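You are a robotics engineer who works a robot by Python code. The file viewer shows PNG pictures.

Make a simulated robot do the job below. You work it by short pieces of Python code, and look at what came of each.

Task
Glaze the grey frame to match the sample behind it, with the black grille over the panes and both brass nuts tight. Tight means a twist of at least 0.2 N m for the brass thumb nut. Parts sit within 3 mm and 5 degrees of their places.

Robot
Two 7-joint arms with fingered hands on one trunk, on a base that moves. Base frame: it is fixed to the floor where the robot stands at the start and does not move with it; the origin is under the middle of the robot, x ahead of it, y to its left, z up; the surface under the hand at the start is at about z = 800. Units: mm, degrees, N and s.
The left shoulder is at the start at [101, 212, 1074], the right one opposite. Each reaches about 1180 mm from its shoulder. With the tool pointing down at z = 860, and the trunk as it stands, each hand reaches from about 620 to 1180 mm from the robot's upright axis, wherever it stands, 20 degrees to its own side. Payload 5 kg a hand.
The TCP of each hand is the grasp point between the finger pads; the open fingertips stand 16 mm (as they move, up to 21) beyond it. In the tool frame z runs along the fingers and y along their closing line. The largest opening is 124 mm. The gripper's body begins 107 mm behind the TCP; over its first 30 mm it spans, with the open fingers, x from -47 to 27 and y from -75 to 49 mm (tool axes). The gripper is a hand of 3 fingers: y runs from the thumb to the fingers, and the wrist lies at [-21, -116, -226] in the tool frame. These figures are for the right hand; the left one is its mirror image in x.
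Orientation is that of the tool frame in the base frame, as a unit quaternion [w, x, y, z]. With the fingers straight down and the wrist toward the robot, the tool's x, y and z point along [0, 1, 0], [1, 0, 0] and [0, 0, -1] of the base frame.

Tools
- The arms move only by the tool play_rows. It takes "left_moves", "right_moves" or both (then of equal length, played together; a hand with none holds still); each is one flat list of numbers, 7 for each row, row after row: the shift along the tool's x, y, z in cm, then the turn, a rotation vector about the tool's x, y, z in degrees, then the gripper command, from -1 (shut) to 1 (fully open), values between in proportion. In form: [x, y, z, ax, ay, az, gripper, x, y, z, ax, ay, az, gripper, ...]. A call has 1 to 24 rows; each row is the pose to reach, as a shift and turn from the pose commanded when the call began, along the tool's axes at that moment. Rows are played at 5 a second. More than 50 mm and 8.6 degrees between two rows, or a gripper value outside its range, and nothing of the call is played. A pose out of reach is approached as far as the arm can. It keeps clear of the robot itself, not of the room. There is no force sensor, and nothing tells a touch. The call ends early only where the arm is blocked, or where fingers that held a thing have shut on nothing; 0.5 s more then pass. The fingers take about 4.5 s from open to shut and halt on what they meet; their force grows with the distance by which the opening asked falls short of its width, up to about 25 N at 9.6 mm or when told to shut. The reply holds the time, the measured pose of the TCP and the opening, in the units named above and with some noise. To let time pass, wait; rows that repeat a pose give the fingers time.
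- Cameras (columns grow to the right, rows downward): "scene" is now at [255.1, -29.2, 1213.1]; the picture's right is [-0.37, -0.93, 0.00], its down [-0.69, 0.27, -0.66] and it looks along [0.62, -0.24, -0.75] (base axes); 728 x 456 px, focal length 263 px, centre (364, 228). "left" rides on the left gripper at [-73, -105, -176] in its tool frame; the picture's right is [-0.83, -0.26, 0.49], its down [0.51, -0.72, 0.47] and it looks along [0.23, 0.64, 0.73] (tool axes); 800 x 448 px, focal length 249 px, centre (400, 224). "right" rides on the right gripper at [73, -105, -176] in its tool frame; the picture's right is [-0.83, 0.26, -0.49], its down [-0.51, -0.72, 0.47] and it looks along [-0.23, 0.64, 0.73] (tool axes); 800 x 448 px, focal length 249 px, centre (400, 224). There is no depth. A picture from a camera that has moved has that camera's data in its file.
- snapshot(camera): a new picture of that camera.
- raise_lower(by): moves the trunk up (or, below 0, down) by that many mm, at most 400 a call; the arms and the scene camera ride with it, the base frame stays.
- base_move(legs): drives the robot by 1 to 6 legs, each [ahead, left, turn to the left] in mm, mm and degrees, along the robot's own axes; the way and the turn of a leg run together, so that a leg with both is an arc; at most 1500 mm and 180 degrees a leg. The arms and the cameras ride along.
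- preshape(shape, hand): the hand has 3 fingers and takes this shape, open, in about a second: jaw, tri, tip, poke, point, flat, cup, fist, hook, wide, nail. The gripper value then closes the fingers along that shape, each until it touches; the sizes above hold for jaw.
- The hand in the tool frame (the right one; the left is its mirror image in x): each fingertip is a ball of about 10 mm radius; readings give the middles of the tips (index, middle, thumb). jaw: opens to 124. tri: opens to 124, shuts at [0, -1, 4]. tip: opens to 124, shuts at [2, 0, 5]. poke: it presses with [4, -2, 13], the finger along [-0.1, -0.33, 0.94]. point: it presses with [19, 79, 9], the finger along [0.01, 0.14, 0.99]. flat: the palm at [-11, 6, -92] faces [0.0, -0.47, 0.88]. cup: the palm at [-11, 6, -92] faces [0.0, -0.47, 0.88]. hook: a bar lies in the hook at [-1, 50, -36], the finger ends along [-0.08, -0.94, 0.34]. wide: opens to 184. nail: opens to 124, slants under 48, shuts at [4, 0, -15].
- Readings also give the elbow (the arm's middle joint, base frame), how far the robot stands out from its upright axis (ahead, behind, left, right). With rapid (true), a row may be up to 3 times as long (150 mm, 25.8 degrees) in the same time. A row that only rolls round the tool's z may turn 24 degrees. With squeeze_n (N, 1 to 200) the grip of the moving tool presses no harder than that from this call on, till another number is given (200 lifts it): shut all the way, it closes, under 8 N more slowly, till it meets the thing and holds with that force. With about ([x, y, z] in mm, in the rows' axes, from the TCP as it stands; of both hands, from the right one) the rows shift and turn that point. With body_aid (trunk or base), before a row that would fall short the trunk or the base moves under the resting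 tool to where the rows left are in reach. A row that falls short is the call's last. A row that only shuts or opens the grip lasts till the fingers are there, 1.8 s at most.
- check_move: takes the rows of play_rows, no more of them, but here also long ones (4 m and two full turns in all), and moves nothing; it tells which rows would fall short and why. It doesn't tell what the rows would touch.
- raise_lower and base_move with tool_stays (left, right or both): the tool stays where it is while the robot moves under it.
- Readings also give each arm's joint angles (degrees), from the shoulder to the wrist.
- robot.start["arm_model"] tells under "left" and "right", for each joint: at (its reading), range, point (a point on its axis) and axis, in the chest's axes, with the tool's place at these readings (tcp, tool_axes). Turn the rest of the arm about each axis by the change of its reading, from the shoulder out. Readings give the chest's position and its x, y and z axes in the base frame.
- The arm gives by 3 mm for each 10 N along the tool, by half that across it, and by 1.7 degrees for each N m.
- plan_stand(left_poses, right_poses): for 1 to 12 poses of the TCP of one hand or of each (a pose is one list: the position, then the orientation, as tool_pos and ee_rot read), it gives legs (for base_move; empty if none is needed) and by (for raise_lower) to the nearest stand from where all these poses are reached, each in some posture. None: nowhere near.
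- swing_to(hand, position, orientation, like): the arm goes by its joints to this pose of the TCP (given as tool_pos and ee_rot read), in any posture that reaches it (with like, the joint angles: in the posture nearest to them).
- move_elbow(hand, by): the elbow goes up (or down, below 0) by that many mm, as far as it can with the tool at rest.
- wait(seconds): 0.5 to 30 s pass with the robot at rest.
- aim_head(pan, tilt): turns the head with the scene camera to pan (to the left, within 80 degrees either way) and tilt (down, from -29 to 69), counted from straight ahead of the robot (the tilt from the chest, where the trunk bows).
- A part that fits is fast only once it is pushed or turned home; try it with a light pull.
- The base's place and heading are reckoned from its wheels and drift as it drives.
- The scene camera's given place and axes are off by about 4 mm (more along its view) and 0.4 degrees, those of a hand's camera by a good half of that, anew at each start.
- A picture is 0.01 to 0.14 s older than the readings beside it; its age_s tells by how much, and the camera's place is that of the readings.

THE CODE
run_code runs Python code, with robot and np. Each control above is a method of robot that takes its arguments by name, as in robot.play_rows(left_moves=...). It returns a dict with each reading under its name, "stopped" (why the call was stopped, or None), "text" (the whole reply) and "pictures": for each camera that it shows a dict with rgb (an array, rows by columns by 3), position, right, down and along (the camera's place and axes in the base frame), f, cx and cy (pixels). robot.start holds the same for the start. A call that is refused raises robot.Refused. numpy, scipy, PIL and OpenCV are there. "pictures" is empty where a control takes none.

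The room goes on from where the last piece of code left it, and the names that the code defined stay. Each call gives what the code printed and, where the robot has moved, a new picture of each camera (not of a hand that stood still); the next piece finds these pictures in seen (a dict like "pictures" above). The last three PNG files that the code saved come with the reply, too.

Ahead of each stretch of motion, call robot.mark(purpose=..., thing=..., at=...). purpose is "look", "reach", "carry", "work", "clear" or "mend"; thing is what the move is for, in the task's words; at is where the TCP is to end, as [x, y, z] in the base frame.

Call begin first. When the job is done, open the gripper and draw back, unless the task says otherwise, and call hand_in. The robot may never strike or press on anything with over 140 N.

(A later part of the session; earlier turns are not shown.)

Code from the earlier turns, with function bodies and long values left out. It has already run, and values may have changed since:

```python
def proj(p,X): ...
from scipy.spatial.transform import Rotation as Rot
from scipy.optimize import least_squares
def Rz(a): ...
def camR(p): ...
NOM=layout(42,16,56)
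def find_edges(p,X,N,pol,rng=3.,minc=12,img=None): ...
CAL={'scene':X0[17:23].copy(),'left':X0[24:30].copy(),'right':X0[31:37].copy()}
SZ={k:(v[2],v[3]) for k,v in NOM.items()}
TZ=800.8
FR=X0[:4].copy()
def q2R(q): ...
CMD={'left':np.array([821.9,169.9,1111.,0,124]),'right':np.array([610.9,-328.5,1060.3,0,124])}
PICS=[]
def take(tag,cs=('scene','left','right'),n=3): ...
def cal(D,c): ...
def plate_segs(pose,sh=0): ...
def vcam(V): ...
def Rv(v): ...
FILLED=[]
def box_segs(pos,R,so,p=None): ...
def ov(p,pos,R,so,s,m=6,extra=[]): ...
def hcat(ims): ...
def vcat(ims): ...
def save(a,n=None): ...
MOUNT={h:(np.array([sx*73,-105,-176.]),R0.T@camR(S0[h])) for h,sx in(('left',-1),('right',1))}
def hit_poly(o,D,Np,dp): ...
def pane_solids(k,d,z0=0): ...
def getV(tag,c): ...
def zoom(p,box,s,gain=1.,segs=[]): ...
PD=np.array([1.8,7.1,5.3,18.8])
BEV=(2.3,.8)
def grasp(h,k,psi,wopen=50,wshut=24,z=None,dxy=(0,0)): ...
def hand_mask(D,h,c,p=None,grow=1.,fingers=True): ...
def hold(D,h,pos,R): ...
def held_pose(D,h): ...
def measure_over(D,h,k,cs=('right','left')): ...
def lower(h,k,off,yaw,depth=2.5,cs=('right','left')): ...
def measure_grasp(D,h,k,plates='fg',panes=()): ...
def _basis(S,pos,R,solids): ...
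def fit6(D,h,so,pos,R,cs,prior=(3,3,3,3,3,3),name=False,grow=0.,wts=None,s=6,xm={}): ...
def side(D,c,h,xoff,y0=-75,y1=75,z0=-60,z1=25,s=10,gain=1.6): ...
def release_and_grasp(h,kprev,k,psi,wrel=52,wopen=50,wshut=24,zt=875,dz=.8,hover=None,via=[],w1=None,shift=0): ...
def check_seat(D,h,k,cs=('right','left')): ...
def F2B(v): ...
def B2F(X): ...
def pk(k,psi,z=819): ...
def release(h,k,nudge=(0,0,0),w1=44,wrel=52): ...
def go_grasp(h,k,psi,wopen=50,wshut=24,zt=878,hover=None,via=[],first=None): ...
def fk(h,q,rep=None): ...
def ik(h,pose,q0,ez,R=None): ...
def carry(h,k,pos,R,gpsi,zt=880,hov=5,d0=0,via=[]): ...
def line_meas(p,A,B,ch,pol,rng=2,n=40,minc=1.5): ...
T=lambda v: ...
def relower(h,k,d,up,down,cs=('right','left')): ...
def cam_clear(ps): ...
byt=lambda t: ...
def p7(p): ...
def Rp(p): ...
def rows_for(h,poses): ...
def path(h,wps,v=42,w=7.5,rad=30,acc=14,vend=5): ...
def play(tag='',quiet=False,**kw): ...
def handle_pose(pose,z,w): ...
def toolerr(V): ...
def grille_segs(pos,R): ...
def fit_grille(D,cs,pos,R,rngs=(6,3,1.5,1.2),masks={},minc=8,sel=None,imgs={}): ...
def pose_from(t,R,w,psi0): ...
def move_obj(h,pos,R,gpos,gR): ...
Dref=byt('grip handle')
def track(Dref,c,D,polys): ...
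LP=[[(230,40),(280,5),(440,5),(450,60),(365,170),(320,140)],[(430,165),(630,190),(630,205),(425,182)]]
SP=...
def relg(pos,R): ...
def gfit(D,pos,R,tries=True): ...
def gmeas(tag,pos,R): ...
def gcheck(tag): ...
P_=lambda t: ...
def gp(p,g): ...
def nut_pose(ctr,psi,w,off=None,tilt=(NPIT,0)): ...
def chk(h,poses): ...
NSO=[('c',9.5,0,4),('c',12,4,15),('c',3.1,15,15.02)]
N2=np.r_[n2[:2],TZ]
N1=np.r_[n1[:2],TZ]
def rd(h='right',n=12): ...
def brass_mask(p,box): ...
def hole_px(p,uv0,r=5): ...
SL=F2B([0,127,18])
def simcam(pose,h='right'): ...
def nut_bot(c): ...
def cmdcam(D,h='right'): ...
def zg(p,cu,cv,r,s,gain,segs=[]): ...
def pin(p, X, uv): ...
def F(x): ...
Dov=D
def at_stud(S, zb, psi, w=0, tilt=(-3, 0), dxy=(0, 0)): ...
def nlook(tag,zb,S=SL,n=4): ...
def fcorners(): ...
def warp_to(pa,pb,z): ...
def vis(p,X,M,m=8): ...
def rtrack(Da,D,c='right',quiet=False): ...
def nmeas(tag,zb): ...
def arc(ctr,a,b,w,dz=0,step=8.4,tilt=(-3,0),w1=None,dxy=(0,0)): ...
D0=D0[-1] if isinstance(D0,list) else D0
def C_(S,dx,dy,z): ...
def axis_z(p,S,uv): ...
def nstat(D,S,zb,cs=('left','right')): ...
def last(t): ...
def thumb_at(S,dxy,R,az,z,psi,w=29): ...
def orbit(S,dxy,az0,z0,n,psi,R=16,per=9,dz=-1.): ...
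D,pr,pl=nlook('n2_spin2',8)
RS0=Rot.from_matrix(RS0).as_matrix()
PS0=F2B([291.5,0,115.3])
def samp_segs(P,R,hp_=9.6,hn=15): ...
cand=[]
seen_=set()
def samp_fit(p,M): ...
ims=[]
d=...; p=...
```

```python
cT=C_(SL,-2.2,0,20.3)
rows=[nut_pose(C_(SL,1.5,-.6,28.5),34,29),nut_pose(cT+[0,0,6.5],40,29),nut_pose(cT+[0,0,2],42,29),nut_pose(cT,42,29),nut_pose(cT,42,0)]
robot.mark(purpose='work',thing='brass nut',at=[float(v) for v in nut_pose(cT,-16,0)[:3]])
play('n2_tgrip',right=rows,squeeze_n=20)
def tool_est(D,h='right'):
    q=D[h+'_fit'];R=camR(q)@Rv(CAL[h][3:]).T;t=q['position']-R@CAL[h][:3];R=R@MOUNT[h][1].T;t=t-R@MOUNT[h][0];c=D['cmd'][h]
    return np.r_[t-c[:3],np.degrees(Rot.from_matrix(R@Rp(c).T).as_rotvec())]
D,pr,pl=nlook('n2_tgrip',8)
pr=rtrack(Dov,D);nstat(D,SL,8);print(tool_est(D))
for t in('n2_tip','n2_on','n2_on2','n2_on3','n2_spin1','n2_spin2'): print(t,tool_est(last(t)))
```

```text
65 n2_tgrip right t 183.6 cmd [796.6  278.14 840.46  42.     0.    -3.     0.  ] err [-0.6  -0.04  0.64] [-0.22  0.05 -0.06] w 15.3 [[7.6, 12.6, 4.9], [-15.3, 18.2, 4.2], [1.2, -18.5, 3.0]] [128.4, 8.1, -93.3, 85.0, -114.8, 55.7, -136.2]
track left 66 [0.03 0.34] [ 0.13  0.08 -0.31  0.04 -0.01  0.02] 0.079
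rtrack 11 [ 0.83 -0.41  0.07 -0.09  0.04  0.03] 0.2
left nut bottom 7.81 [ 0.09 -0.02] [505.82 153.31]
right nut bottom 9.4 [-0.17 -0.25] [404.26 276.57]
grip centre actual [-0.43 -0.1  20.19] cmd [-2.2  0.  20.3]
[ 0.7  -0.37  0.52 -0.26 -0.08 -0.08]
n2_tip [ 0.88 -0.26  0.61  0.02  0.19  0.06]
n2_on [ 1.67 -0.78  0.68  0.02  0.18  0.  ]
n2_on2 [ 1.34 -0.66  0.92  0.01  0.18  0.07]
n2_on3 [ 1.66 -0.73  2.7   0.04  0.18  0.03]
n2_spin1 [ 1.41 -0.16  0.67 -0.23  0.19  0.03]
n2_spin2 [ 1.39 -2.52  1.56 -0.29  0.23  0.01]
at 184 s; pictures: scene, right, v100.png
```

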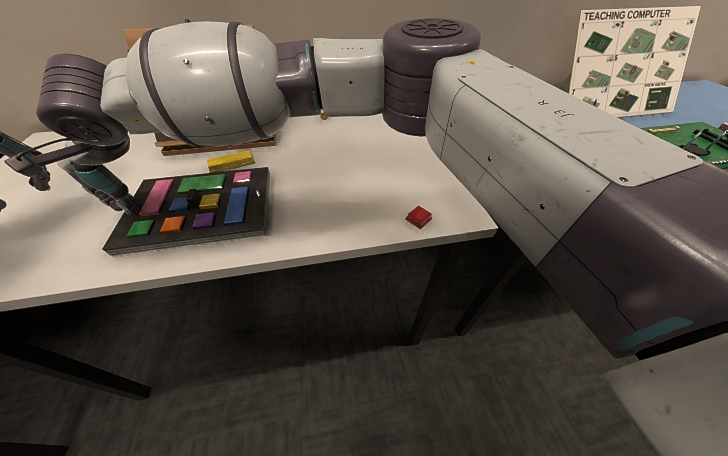

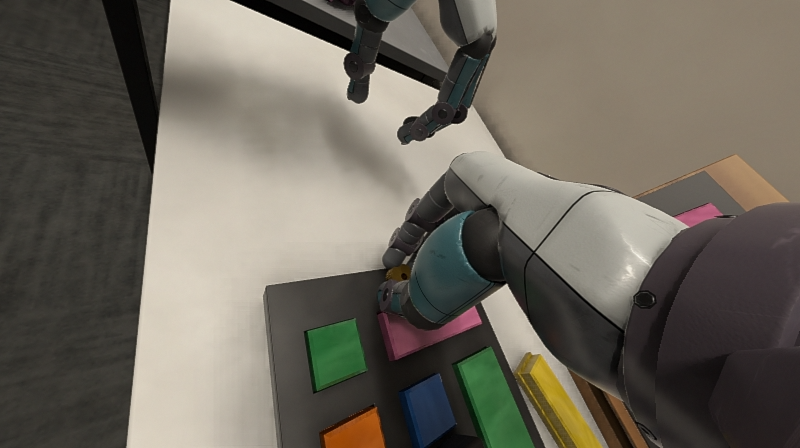

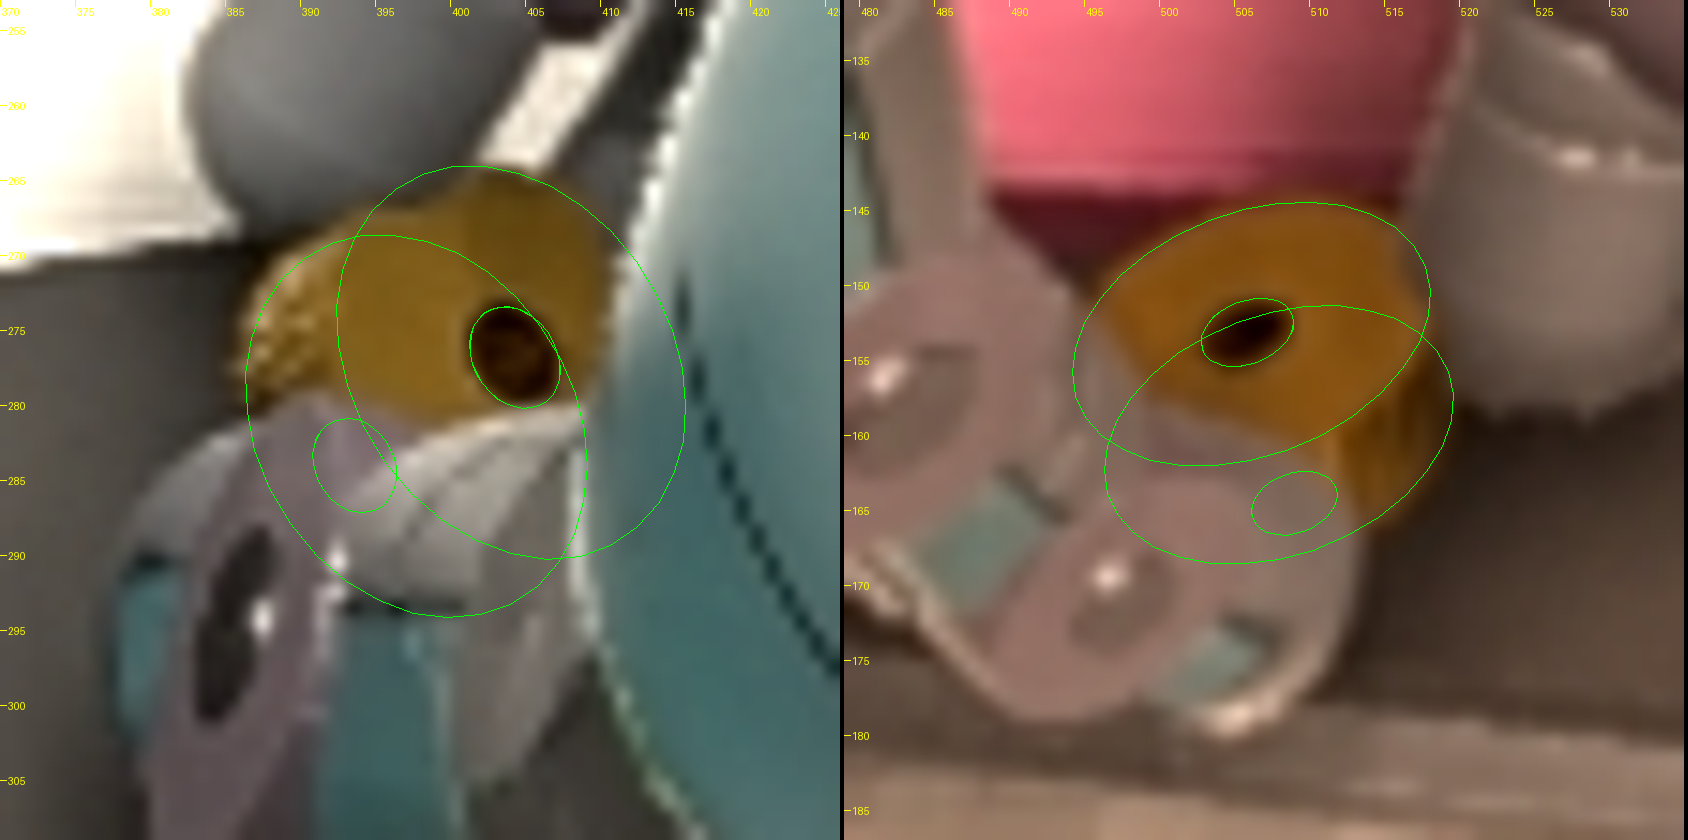

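```python
play('n2_tight1',right=arc(cT,42,6,0,step=7,dxy=(.4,0)))
D,pr,pl=nlook('n2_tight1',8)
pr=rtrack(Dov,D);nstat(D,SL,8);print(tool_est(D))
def rerr(D,h='right'):
    p=D[h];R2=camR(p)@MOUNT[h][1].T;c=D['cmd'][h];return np.degrees(Rot.from_matrix(R2@Rp(c).T).as_rotvec()),np.degrees(Rot.from_matrix(q2R(D['rep'][h+'_ee_rot'])@Rp(c).T).as_rotvec())
for d in PICS[57:]: print(d['tag'],d['cmd']['right'][3],*rerr(d),d['rep']['right_fingertips'])
```

```text
66 n2_tight1 right t 185.6 cmd [799.52 279.48 840.46   6.     0.    -3.     0.  ] err [-0.72  1.82  1.84] [ 0.17 -0.07  0.  ] w 15.4 [[8.5, 12.3, 3.4], [-15.4, 18.4, 4.1], [1.2, -18.5, 3.0]] [130.1, 1.2, -95.3, 83.8, -126.0, 77.6, -97.3]
track left 66 [-0.01  0.21] [-0.02  0.01 -0.17  0.02 -0.01  0.03] 0.051000000000000004
rtrack 10 [-0.07 -0.78 -0.63  0.08 -0.05 -0.08] 0.43
left nut bottom 8.01 [ 0.18 -0.05] [505.87 153.12]
right nut bottom 9.59 [0.08 0.12] [404.25 276.32]
grip centre actual [-0.53  0.47 20.49] cmd [-1.8  0.  20.3]
[ 0.23  0.85  0.84  0.09 -0.06  0.07]
n2_over 30.0 [-0.    0.21  0.05] [-0.2   0.26 -0.  ] [[8.9, 14.3, 4.6], [-15.2, 17.0, 3.4], [0.4, -20.2, 2.6]]
n2_tip 30.0 [0.02 0.21 0.01] [-0.05  0.3   0.  ] [[8.9, 14.3, 4.6], [-15.2, 17.0, 3.4], [0.4, -20.2, 2.6]]
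n2_on 30.0 [ 0.01  0.14 -0.05] [-0.05  0.3   0.  ] [[8.9, 14.3, 4.6], [-15.2, 17.0, 3.4], [0.4, -20.2, 2.6]]
n2_on2 30.0 [0.   0.19 0.07] [-0.05  0.3   0.  ] [[8.9, 14.3, 4.6], [-15.2, 17.0, 3.4], [0.4, -20.2, 2.6]]
n2_on3 30.0 [0.02 0.15 0.04] [-0.    0.15  0.  ] [[8.9, 14.3, 4.6], [-15.2, 17.0, 3.4], [0.2, -19.4, 3.2]]
n2_turn1 -66.0 [-0.09 -0.05 -0.05] [-0.05  0.04 -0.1 ] [[8.6, 13.8, 4.6], [-15.8, 16.4, 4.1], [1.5, -19.2, 3.7]]
n2_back1 54.00000000000003 [-0.12  0.11  0.25] [-0.06  0.15  0.22] [[8.5, 24.7, 5.1], [-15.1, 24.8, 5.3], [1.4, -22.5, 3.9]]
n2_turn2 -66.00000000000003 [ 0.03  0.31 -0.16] [ 0.12  0.3  -0.33] [[8.1, 16.6, 4.3], [-16.3, 19.1, 3.8], [0.9, -16.4, 3.6]]
n2_back2 60.00000000000003 [ 0.   -0.11  0.25] [ 0.07 -0.05  0.09] [[8.2, 24.1, 4.7], [-16.1, 23.8, 4.3], [1.3, -23.5, 2.8]]
n2_spin1 30.0 [-0.28  0.17  0.03] [-0.2   0.26 -0.16] [[8.2, 24.1, 4.7], [-16.1, 23.8, 4.3], [0.9, -28.8, 3.4]]
n2_spin2 30.0 [-0.32  0.21 -0.04] [-0.26  0.16 -0.16] [[8.2, 24.1, 4.7], [-16.1, 23.8, 4.3], [-1.2, -27.1, 4.1]]
n2_tgrip 42.0 [-0.2  -0.1   0.01] [-0.22  0.05 -0.06] [[7.6, 12.6, 4.9], [-15.3, 18.2, 4.2], [1.2, -18.5, 3.0]]
n2_tight1 6.0 [ 0.1  -0.04 -0.05] [ 0.17 -0.07  0.  ] [[8.5, 12.3, 3.4], [-15.4, 18.4, 4.1], [1.2, -18.5, 3.0]]
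at 186 s; pictures: scene, right, v101.png
```

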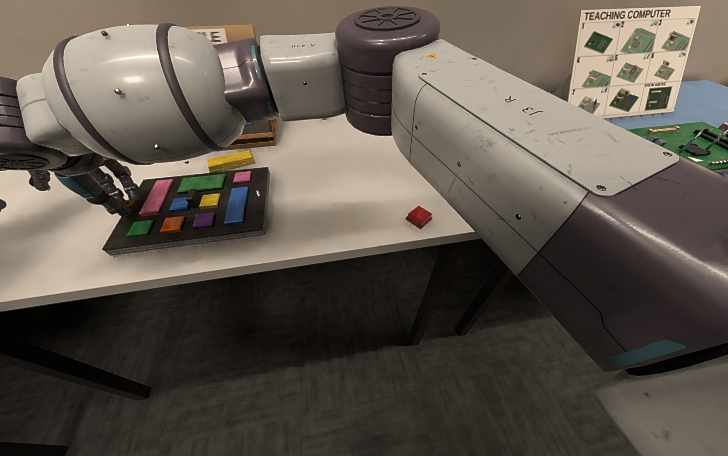

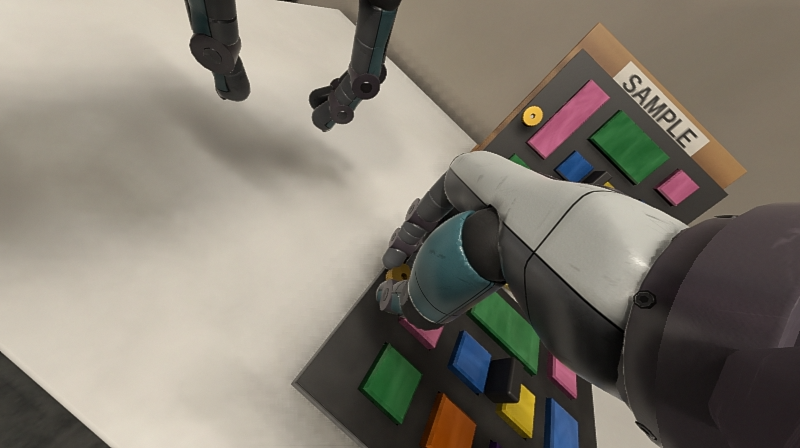

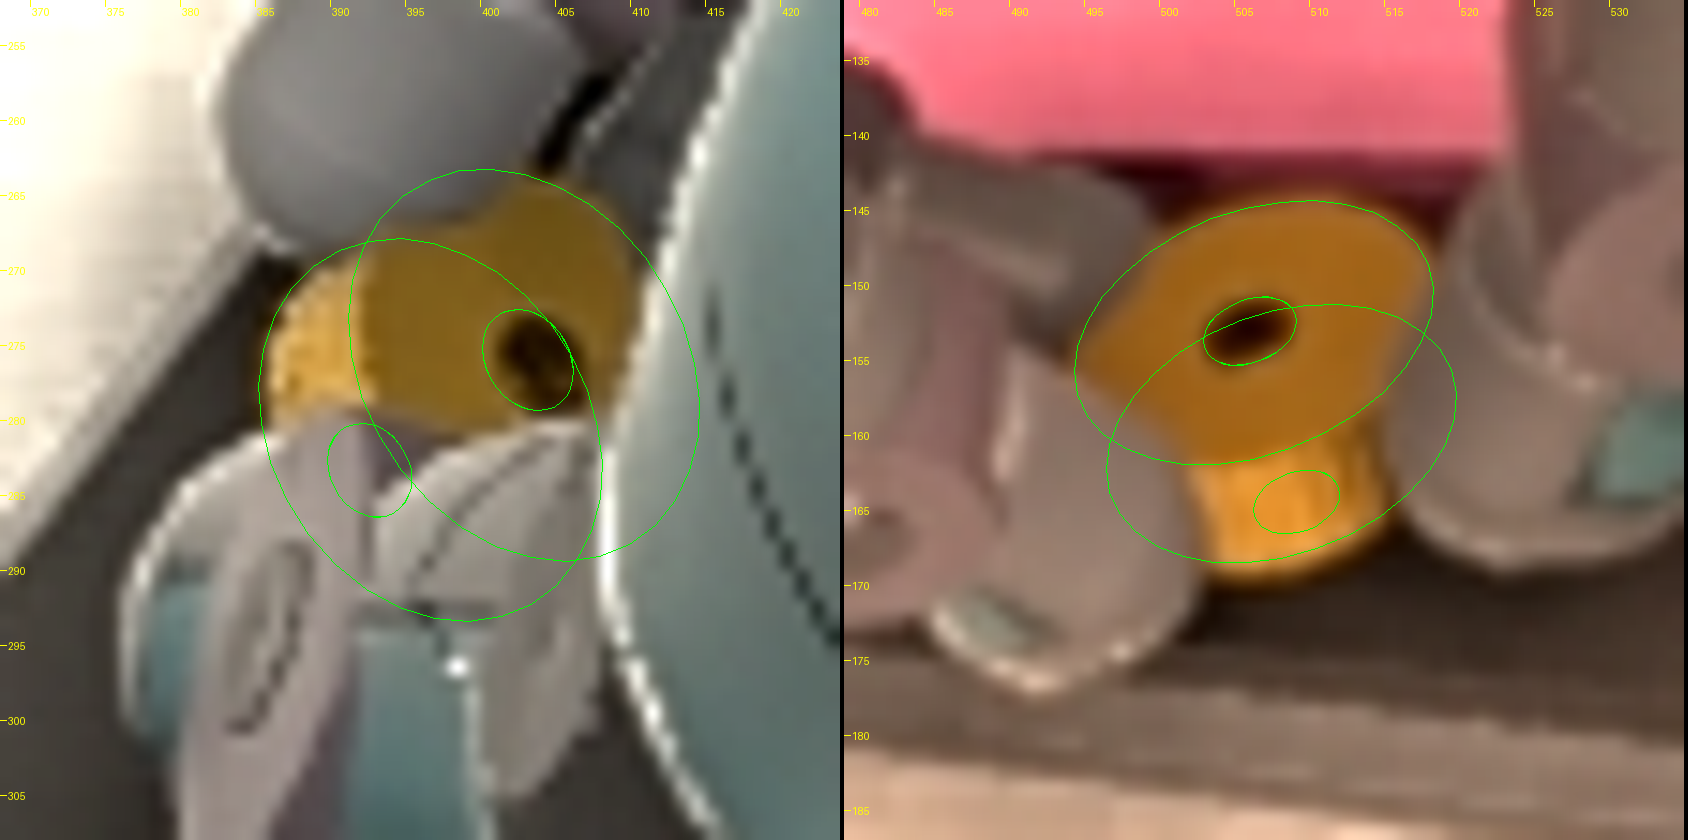

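```python
cT2=cT+[.4,0,0]
r1=arc(cT2,6,-15,0,step=8)
r1+=[nut_pose(cT2,-15,29),nut_pose(cT2+[0,0,5],-12,29),thumb_at(SL,(-1.8,0),23,162,30.5,-6),thumb_at(SL,(-1.8,0),17,162,30.5,0)]
orb=[thumb_at(SL,(-1.8,0),15.5,160-45*i,28.7-.6*i/8,min(36,6+2*i)) for i in range(0,24)]
print(len(r1),chk('right',(r1+orb)[:24]))
play('n2_spin3a',right=r1,quiet=True)
play('n2_spin3',right=orb)
D,pr,pl=nlook('n2_spin3',6.5)
pr=rtrack(Dov,D);nstat(D,SL,7);print(tool_est(D))
```

```text
8 every row is in reach
68 n2_spin3 right t 193.6 cmd [805.86 281.88 847.79  36.    29.    -3.     0.  ] err [-2.36 -1.08  3.21] [-0.09  0.42  0.  ] w 27.5 [[9.3, 24.5, 4.1], [-14.6, 24.2, 4.9], [-3.1, -17.5, 1.3]] [127.4, 6.8, -90.4, 83.8, -118.1, 60.9, -131.3]
track left 66 [-0.03  1.21] [ 0.53 -0.19 -1.14  0.12 -0.08  0.13] 0.087
rtrack 11 [ 1.81 -1.13 -4.43 -0.02 -0.01 -0.02] 0.13
left nut bottom 6.81 [-0.22  0.06] [505.75 154.41]
right nut bottom 15.31 [-0.2 -0.3] [397.51 284.61]
grip centre actual [ 6.25  2.58 31.51] cmd [ 6.7   3.41 27.64]
[-1.53 -1.02  4.55  0.04  0.29  0.14]
at 194 s; pictures: scene, right, v102.png
```

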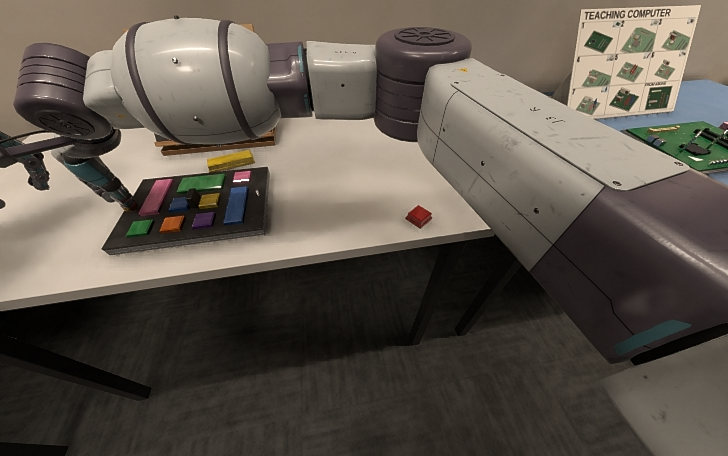

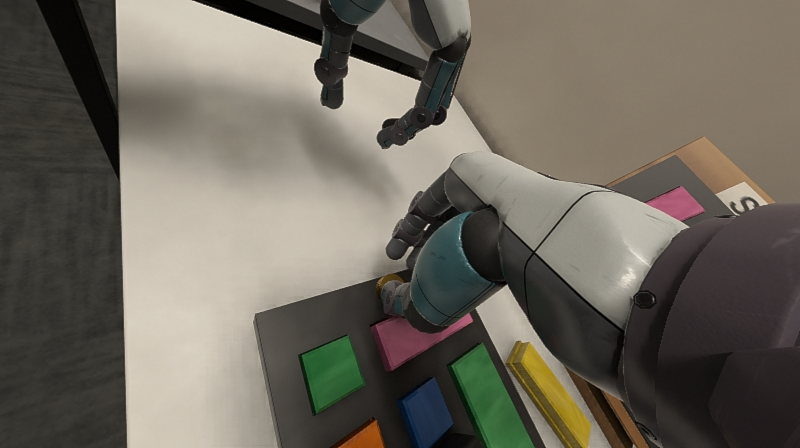

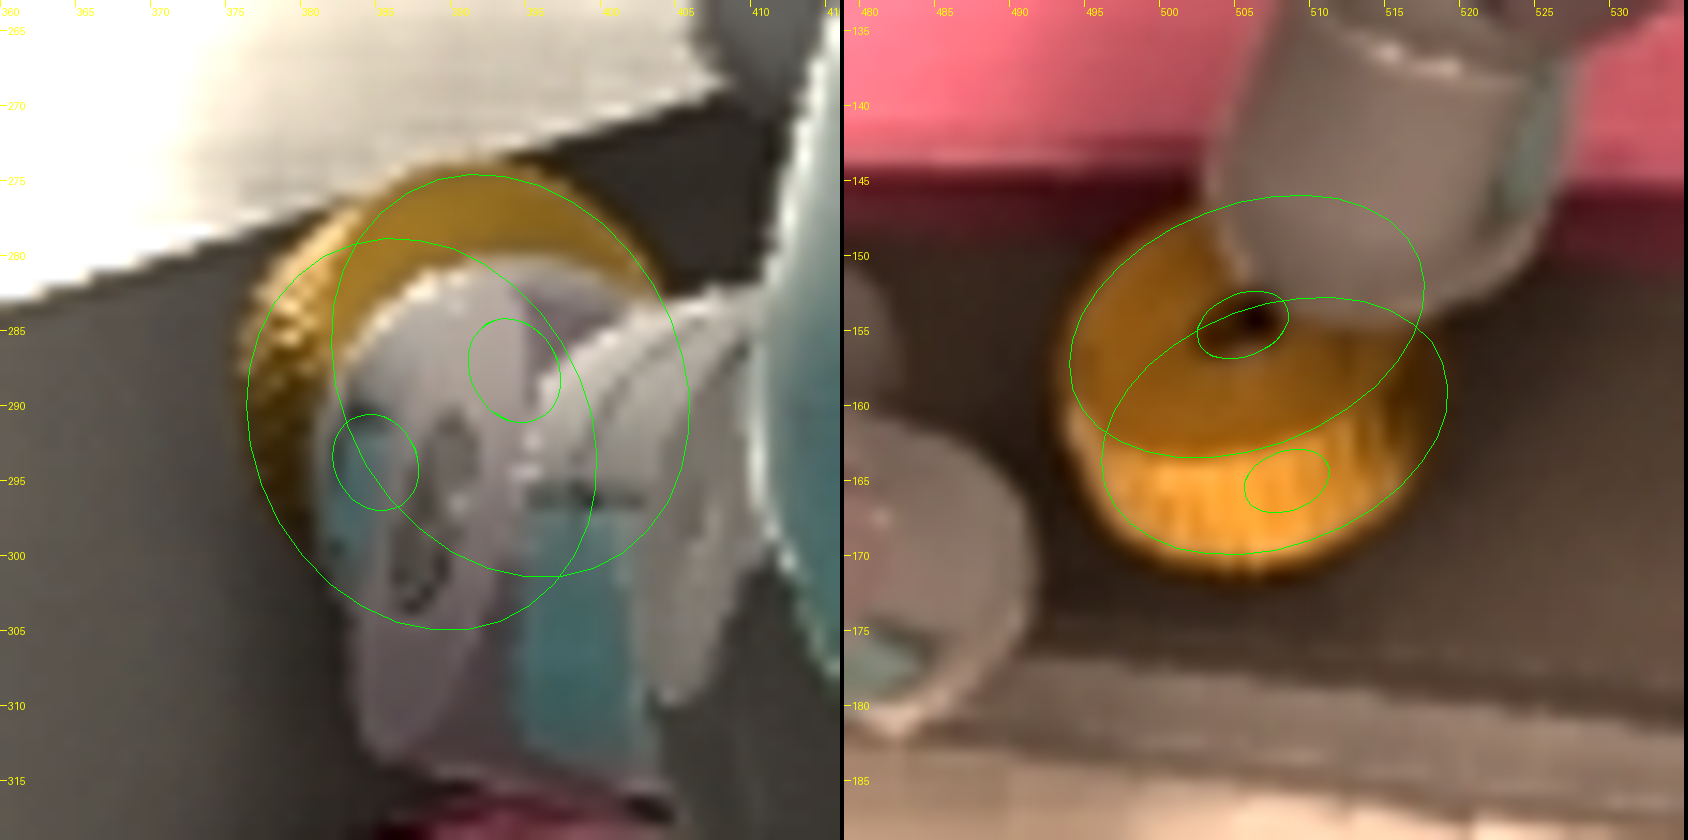

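```python
cT=C_(SL,-1.9,0,19.3)
rows=[nut_pose(C_(SL,4,2,32),38,29),nut_pose(cT+[0,0,10],41,29),nut_pose(cT+[0,0,3],41,29),nut_pose(cT,41,29),nut_pose(cT,41,0)]
play('n2_tgrip2',right=rows,squeeze_n=20)
D,pr,pl=nlook('n2_tgrip2',6.8)
pr=rtrack(Dov,D);nstat(D,SL,7);print(tool_est(D))
play('n2_tight2',right=arc(cT,41,6,0,step=7,dxy=(.4,0)))
D,pr,pl=nlook('n2_tight2',6.8)
pr=rtrack(last('n2_tight1'),D);nstat(D,SL,7);print(tool_est(D),rerr(D))
```

```text
69 n2_tgrip2 right t 196.4 cmd [796.96 278.2  839.46  41.     0.    -3.     0.  ] err [-1.56  0.1   0.44] [-0.15  0.18 -0.03] w 16.5 [[9.6, 13.6, 5.1], [-15.5, 17.6, 4.9], [0.8, -17.4, 3.1]] [126.5, 8.1, -90.5, 85.2, -116.8, 58.4, -136.2]
track left 66 [0.   0.58] [ 0.15 -0.04 -0.46  0.07 -0.02  0.05] 0.076
rtrack 11 [ 0.51 -0.05 -0.68 -0.11  0.04  0.02] 0.08
left nut bottom 6.99 [ 0.21 -0.06] [505.74 154.05]
right nut bottom 8.96 [-0.21 -0.3 ] [404.7  275.79]
grip centre actual [-0.94 -0.57 19.34] cmd [-1.9  0.  19.3]
[-0.1  -0.82  0.69 -0.24  0.16 -0.06]
70 n2_tight2 right t 198.2 cmd [799.82 279.48 839.46   6.     0.    -3.     0.  ] err [-1.02  4.62  1.04] [0.21 0.33 0.65] w 13.5 [[8.0, 9.9, 3.4], [-16.7, 19.7, 5.2], [-1.4, -16.9, 2.8]] [127.3, 1.3, -91.6, 83.6, -128.5, 79.6, -100.1]
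track left 66 [0.11 0.03] [ 0.08  0.42 -0.39  0.02 -0.01 -0.02] 0.034999999999999996
rtrack 18 [-1.9  -2.13 -1.88  0.02 -0.06 -0.1 ] 0.08
left nut bottom 7.31 [ 0.04 -0.01] [506.01 153.28]
right nut bottom 9.1 [0.31 0.46] [406.33 277.1 ]
grip centre actual [-0.99  2.84 20.02] cmd [-1.5  0.  19.3]
[-0.57  3.2   1.38  0.09  0.2   0.76] (array([0.12, 0.17, 0.65]), array([0.21, 0.33, 0.65]))
at 198 s; pictures: scene, right, v103.png, v104.png
```

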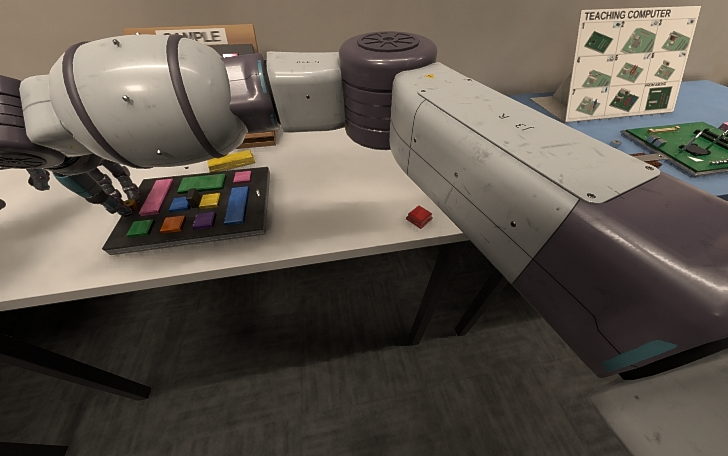

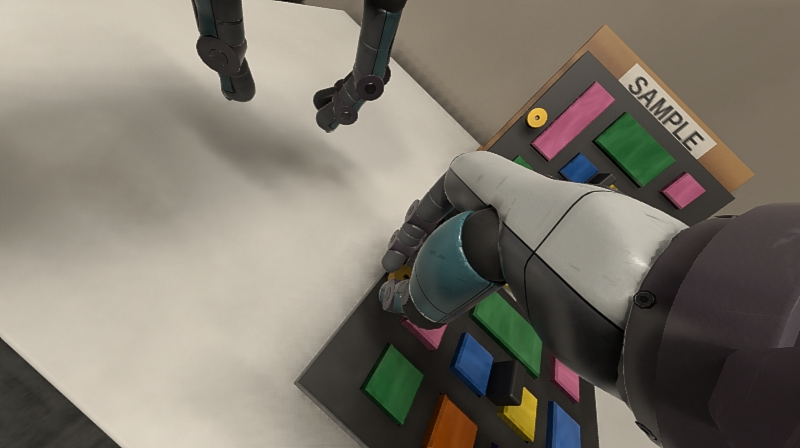

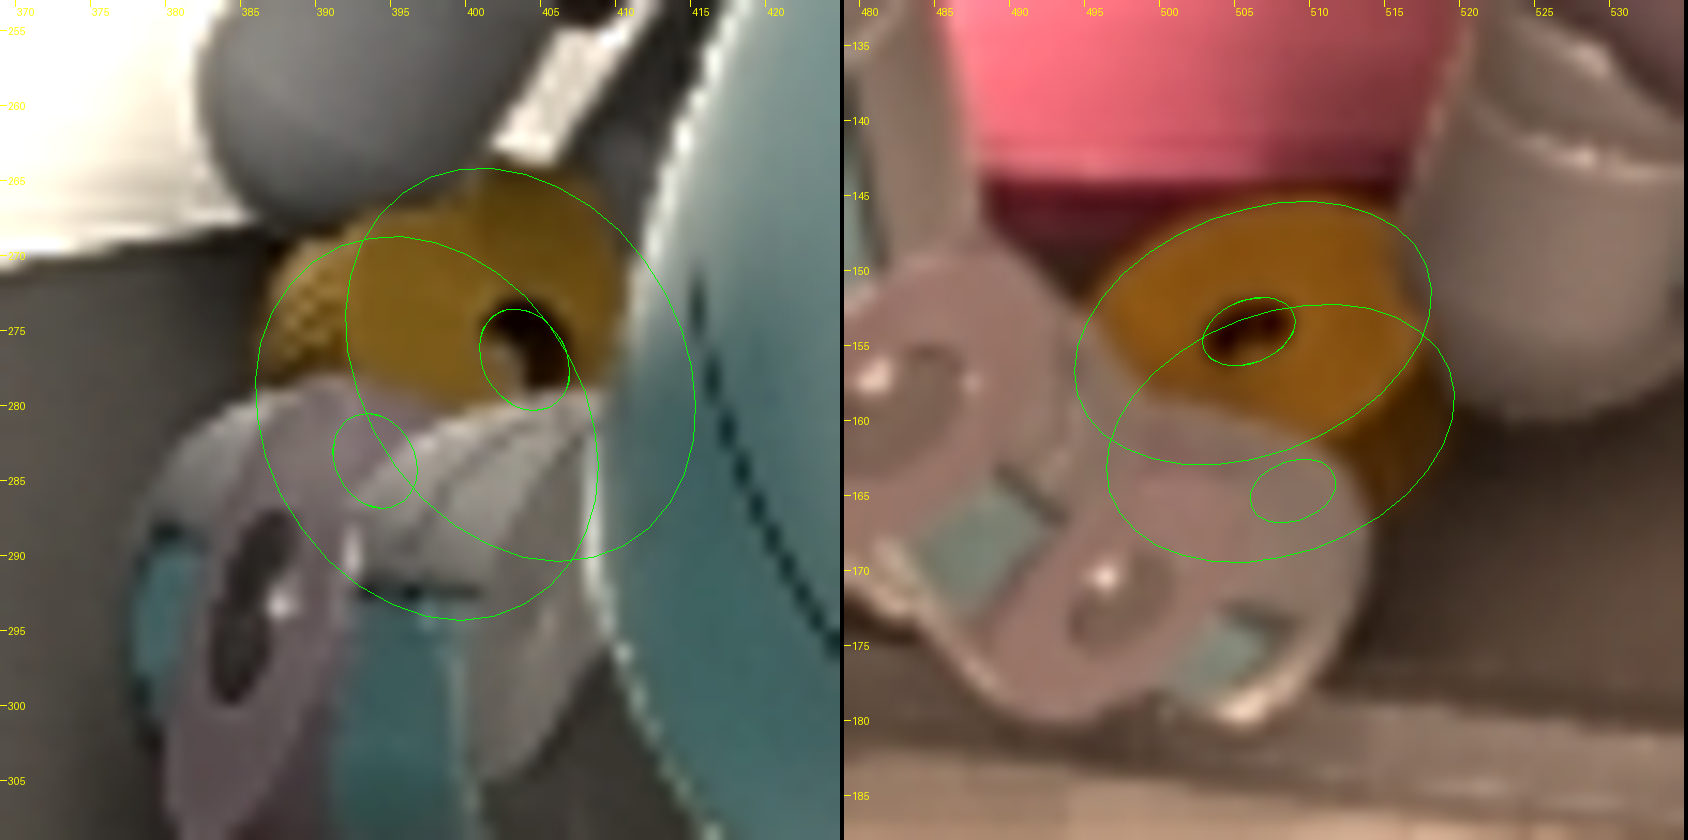

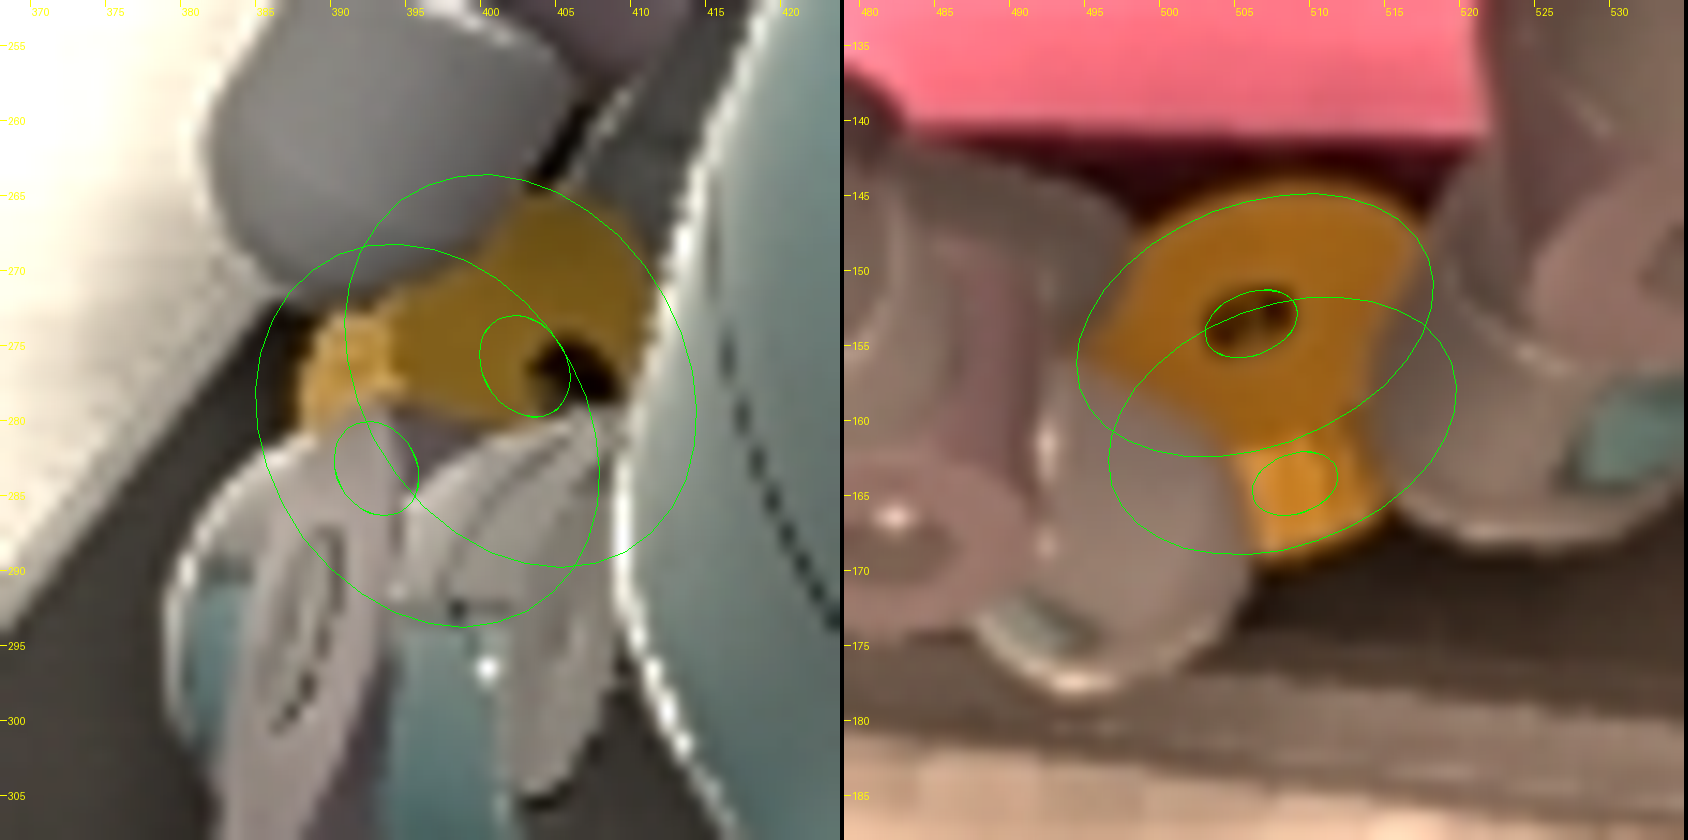

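```python
Dt2=D
c=CMD['right'].copy();c[4]=32
robot.mark(purpose='clear',thing='brass nut',at=[float(c[0]),float(c[1]),895.])
play('n2_rel',right=[c])
D,pr,pl=nlook('n2_rel',7)
pr=rtrack(Dt2,D);nstat(D,SL,7);print(tool_est(D),rerr(D));print('spring-back',tool_est(Dt2)-tool_est(D))
```

```text
71 n2_rel right t 200.3 cmd [799.82 279.48 839.46   6.    32.    -3.     0.  ] err [ 0.88 -1.28  3.44] [-0.16  0.07 -0.17] w 32.5 [[7.3, 26.2, 4.9], [-14.6, 25.3, 4.7], [0.2, -29.2, 3.4]] [127.5, 1.4, -91.6, 83.7, -128.6, 80.1, -99.6]
track left 66 [-0.04  0.56] [ 0.2   0.02 -0.47  0.06 -0.02  0.06] 0.088
rtrack 17 [ 2.54 -1.45 -1.39  0.03  0.06 -0.09] 0.08
left nut bottom 6.7 [ 0.05 -0.01] [505.92 154.1 ]
right nut bottom 8.99 [-0.03 -0.04] [401.01 276.97]
grip centre actual [ 0.51 -1.54 21.86] cmd [-1.5  0.  19.3]
[ 0.98 -1.14  3.19 -0.13 -0.08  0.  ] (array([-0.04, -0.03, -0.05]), array([-0.16,  0.07, -0.17]))
spring-back [-1.55  4.35 -1.81  0.23  0.28  0.76]
at 200 s; pictures: scene, right, v105.png
```

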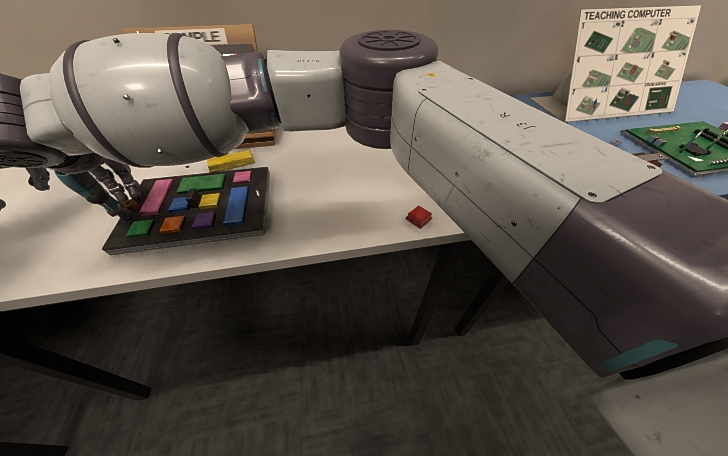

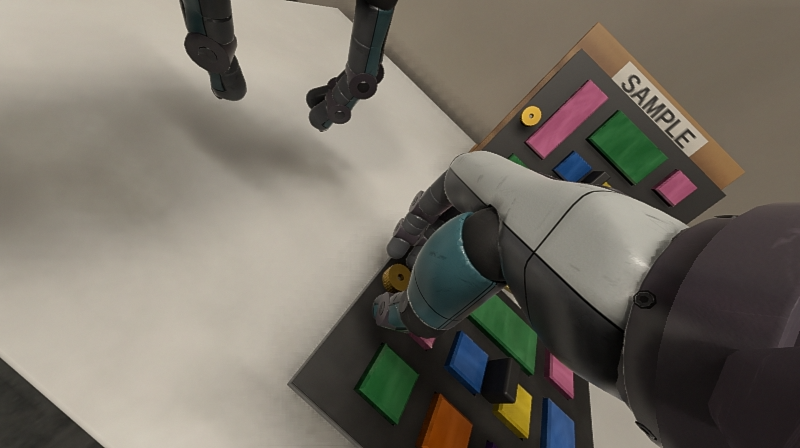

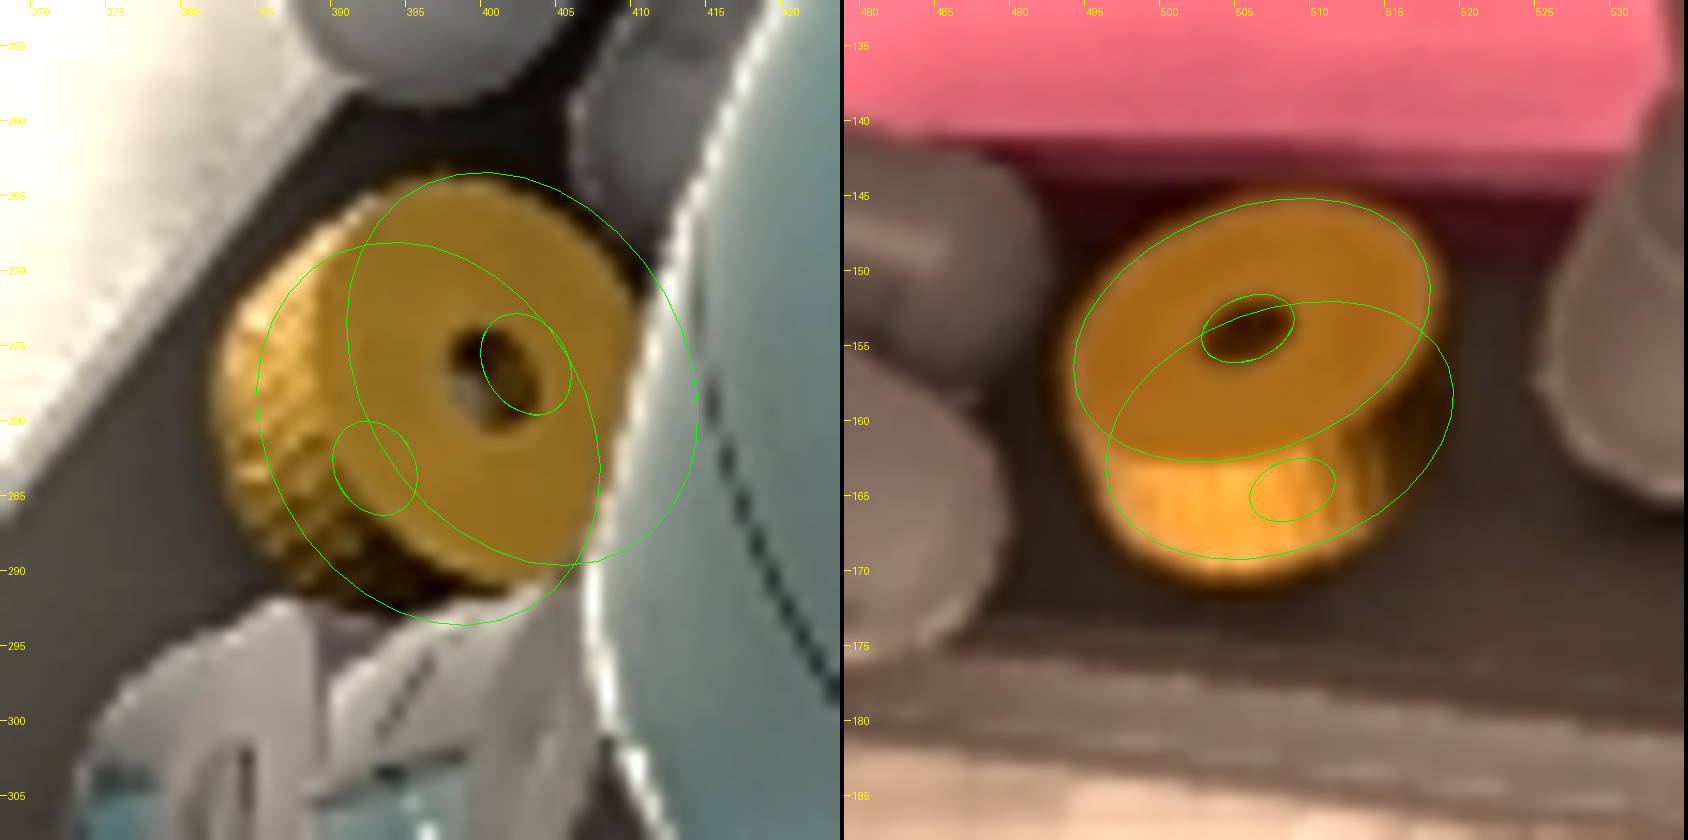

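```python
c0=CMD['right'].copy();up=c0.copy();up[2]=900
hv=nut_pose([1097.4,-218.0,TZ+12+30],-10,42)
via=np.r_[F2B([165,-250,0])[:2],900,-8,40,-3,0]
m2=hv.copy();m2[:2]+=(via[:2]-hv[:2])*.25;m2[2]=885
ps=path('right',[up,via,m2,hv],rad=60)
print(len(ps),cam_clear(ps))
for p_ in ps: print(p_,B2F(p_[:3]))
print(chk('right',ps[:24]))
```

```text
20 [80.41 58.6  78.03 84.66]
[799.82 279.48 847.38   6.    32.    -3.     0.  ] [ -3.1  131.04  31.21]
[799.92 279.06 869.14   5.99  32.01  -3.     0.  ] [ -2.92 130.64  52.97]
[804.94 257.38 894.52   5.24  32.44  -3.     0.  ] [  6.06 110.28  78.36]
[814.2  217.46 900.     3.86  33.22  -3.     0.  ] [22.6  72.79 83.83]
[823.59 176.95 900.     2.46  34.02  -3.     0.  ] [39.38 34.74 83.83]
[832.98 136.44 900.     1.06  34.82  -3.     0.  ] [56.17 -3.3  83.83]
[842.37  95.93 900.    -0.33  35.62  -3.     0.  ] [ 72.95 -41.35  83.83]
[851.76  55.42 900.    -1.73  36.42  -3.     0.  ] [ 89.74 -79.39  83.83]
[861.15  14.91 900.    -3.13  37.22  -3.     0.  ] [ 106.52 -117.44   83.83]
[870.54 -25.6  900.    -4.53  38.02  -3.     0.  ] [ 123.3  -155.48   83.83]
[879.93 -66.11 900.    -5.93  38.81  -3.     0.  ] [ 140.09 -193.53   83.83]
[ 895.06 -104.63  899.33   -7.24   39.61   -3.      0.  ] [ 162.14 -228.55   83.16]
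[ 922.95 -135.02  897.06   -8.25   40.31   -3.      0.  ] [ 195.22 -253.2    80.89]
[ 959.51 -154.28  893.57   -8.86   40.86   -3.      0.  ] [ 234.72 -265.31   77.4 ]
[ 997.58 -170.55  889.73   -9.35   41.35   -3.      0.  ] [ 275.17 -274.19   73.57]
[1035.14 -186.6   882.21   -9.77   41.77   -3.      0.  ] [ 315.06 -282.95   66.04]
[1064.32 -199.07  870.02   -9.97   41.97   -3.      0.  ] [ 346.06 -289.75   53.86]
[1083.2  -207.14  856.96  -10.     42.     -3.      0.  ] [ 366.1  -294.15   40.79]
[1094.18 -211.83  848.47  -10.     42.     -3.      0.  ] [ 377.77 -296.71   32.31]
[1097.89 -213.42  845.61  -10.     42.     -3.      0.  ] [ 381.71 -297.58   29.44]
every row is in reach
at 200 s; pictures: scene
```

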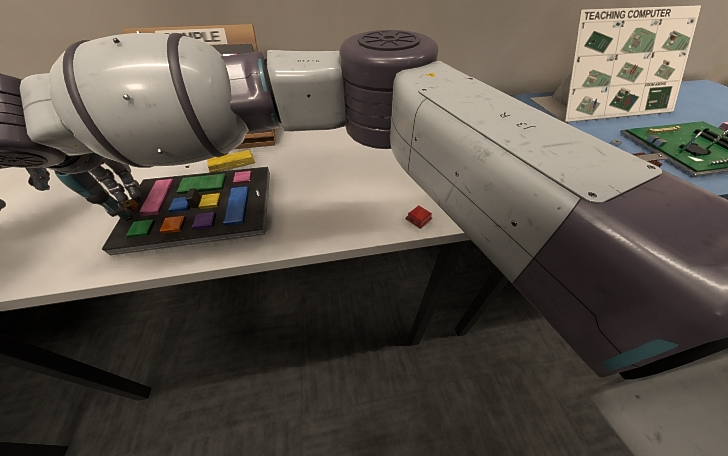

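```python
robot.mark(purpose='reach',thing='second brass nut',at=[float(hv[0]),float(hv[1]),float(hv[2]-30.5)])
play('n1_hover',right=ps)
D=take('n1_hover')
p=cmdcam(D);D['right_fit']=p
qc,_=fit6(D,'right',NSO,N1,np.eye(3),['right'],prior=(3,3,.01,.01,.01,.01))
d0=last('n2_hover');d0['right_fit']=cmdcam(d0);qc2,_=fit6(d0,'right',NSO,N2,np.eye(3),['right'],prior=(3,3,.01,.01,.01,.01))
print(qc,qc2)
R2=camR(D['right'])@MOUNT['right'][1].T;print(D['right']['position']-R2@MOUNT['right'][0]-CMD['right'][:3])
track(Dref,'scene',D,SP[:2]+SP[3:]);track(Dov,'left',D,LP)
save(hcat([ov(gp(p,1.5),qc,np.eye(3),NSO,12,14),ov(gp(D['scene_fit'],1.5),C_(SL,0,0,7),np.eye(3),NSO,20,10)]))
```

```text
72 n1_hover right t 204.8 cmd [1097.89 -213.42  845.61  -10.     42.     -3.      0.  ] err [-0.09 -0.88 -0.31] [-0.28  0.34 -0.07] w 41.9 [[7.7, 31.4, 4.7], [-14.7, 31.6, 5.3], [-0.4, -30.6, 3.3]] [125.5, 23.4, -87.0, 48.9, -118.3, 59.6, -137.7]
fit6 ['right'] [-0.03  1.67  0.   -0.   -0.   -0.  ] 3.5
fit6 ['right'] [ 0.32  2.13  0.   -0.   -0.    0.  ] 3.02
[1097.47 -217.71  799.62] [ 958.6  -382.16  799.62]
[-0.63 -1.88 -0.46]
track scene 84 [-0.23 -0.84] [-0.24  0.43  2.24 -0.08  0.02 -0.01] 0.147
track left 66 [-0.05  0.23] [-0.12 -0.17 -0.09  0.02 -0.    0.05] 0.053000000000000005
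at 205 s; pictures: scene, right, v106.png
```

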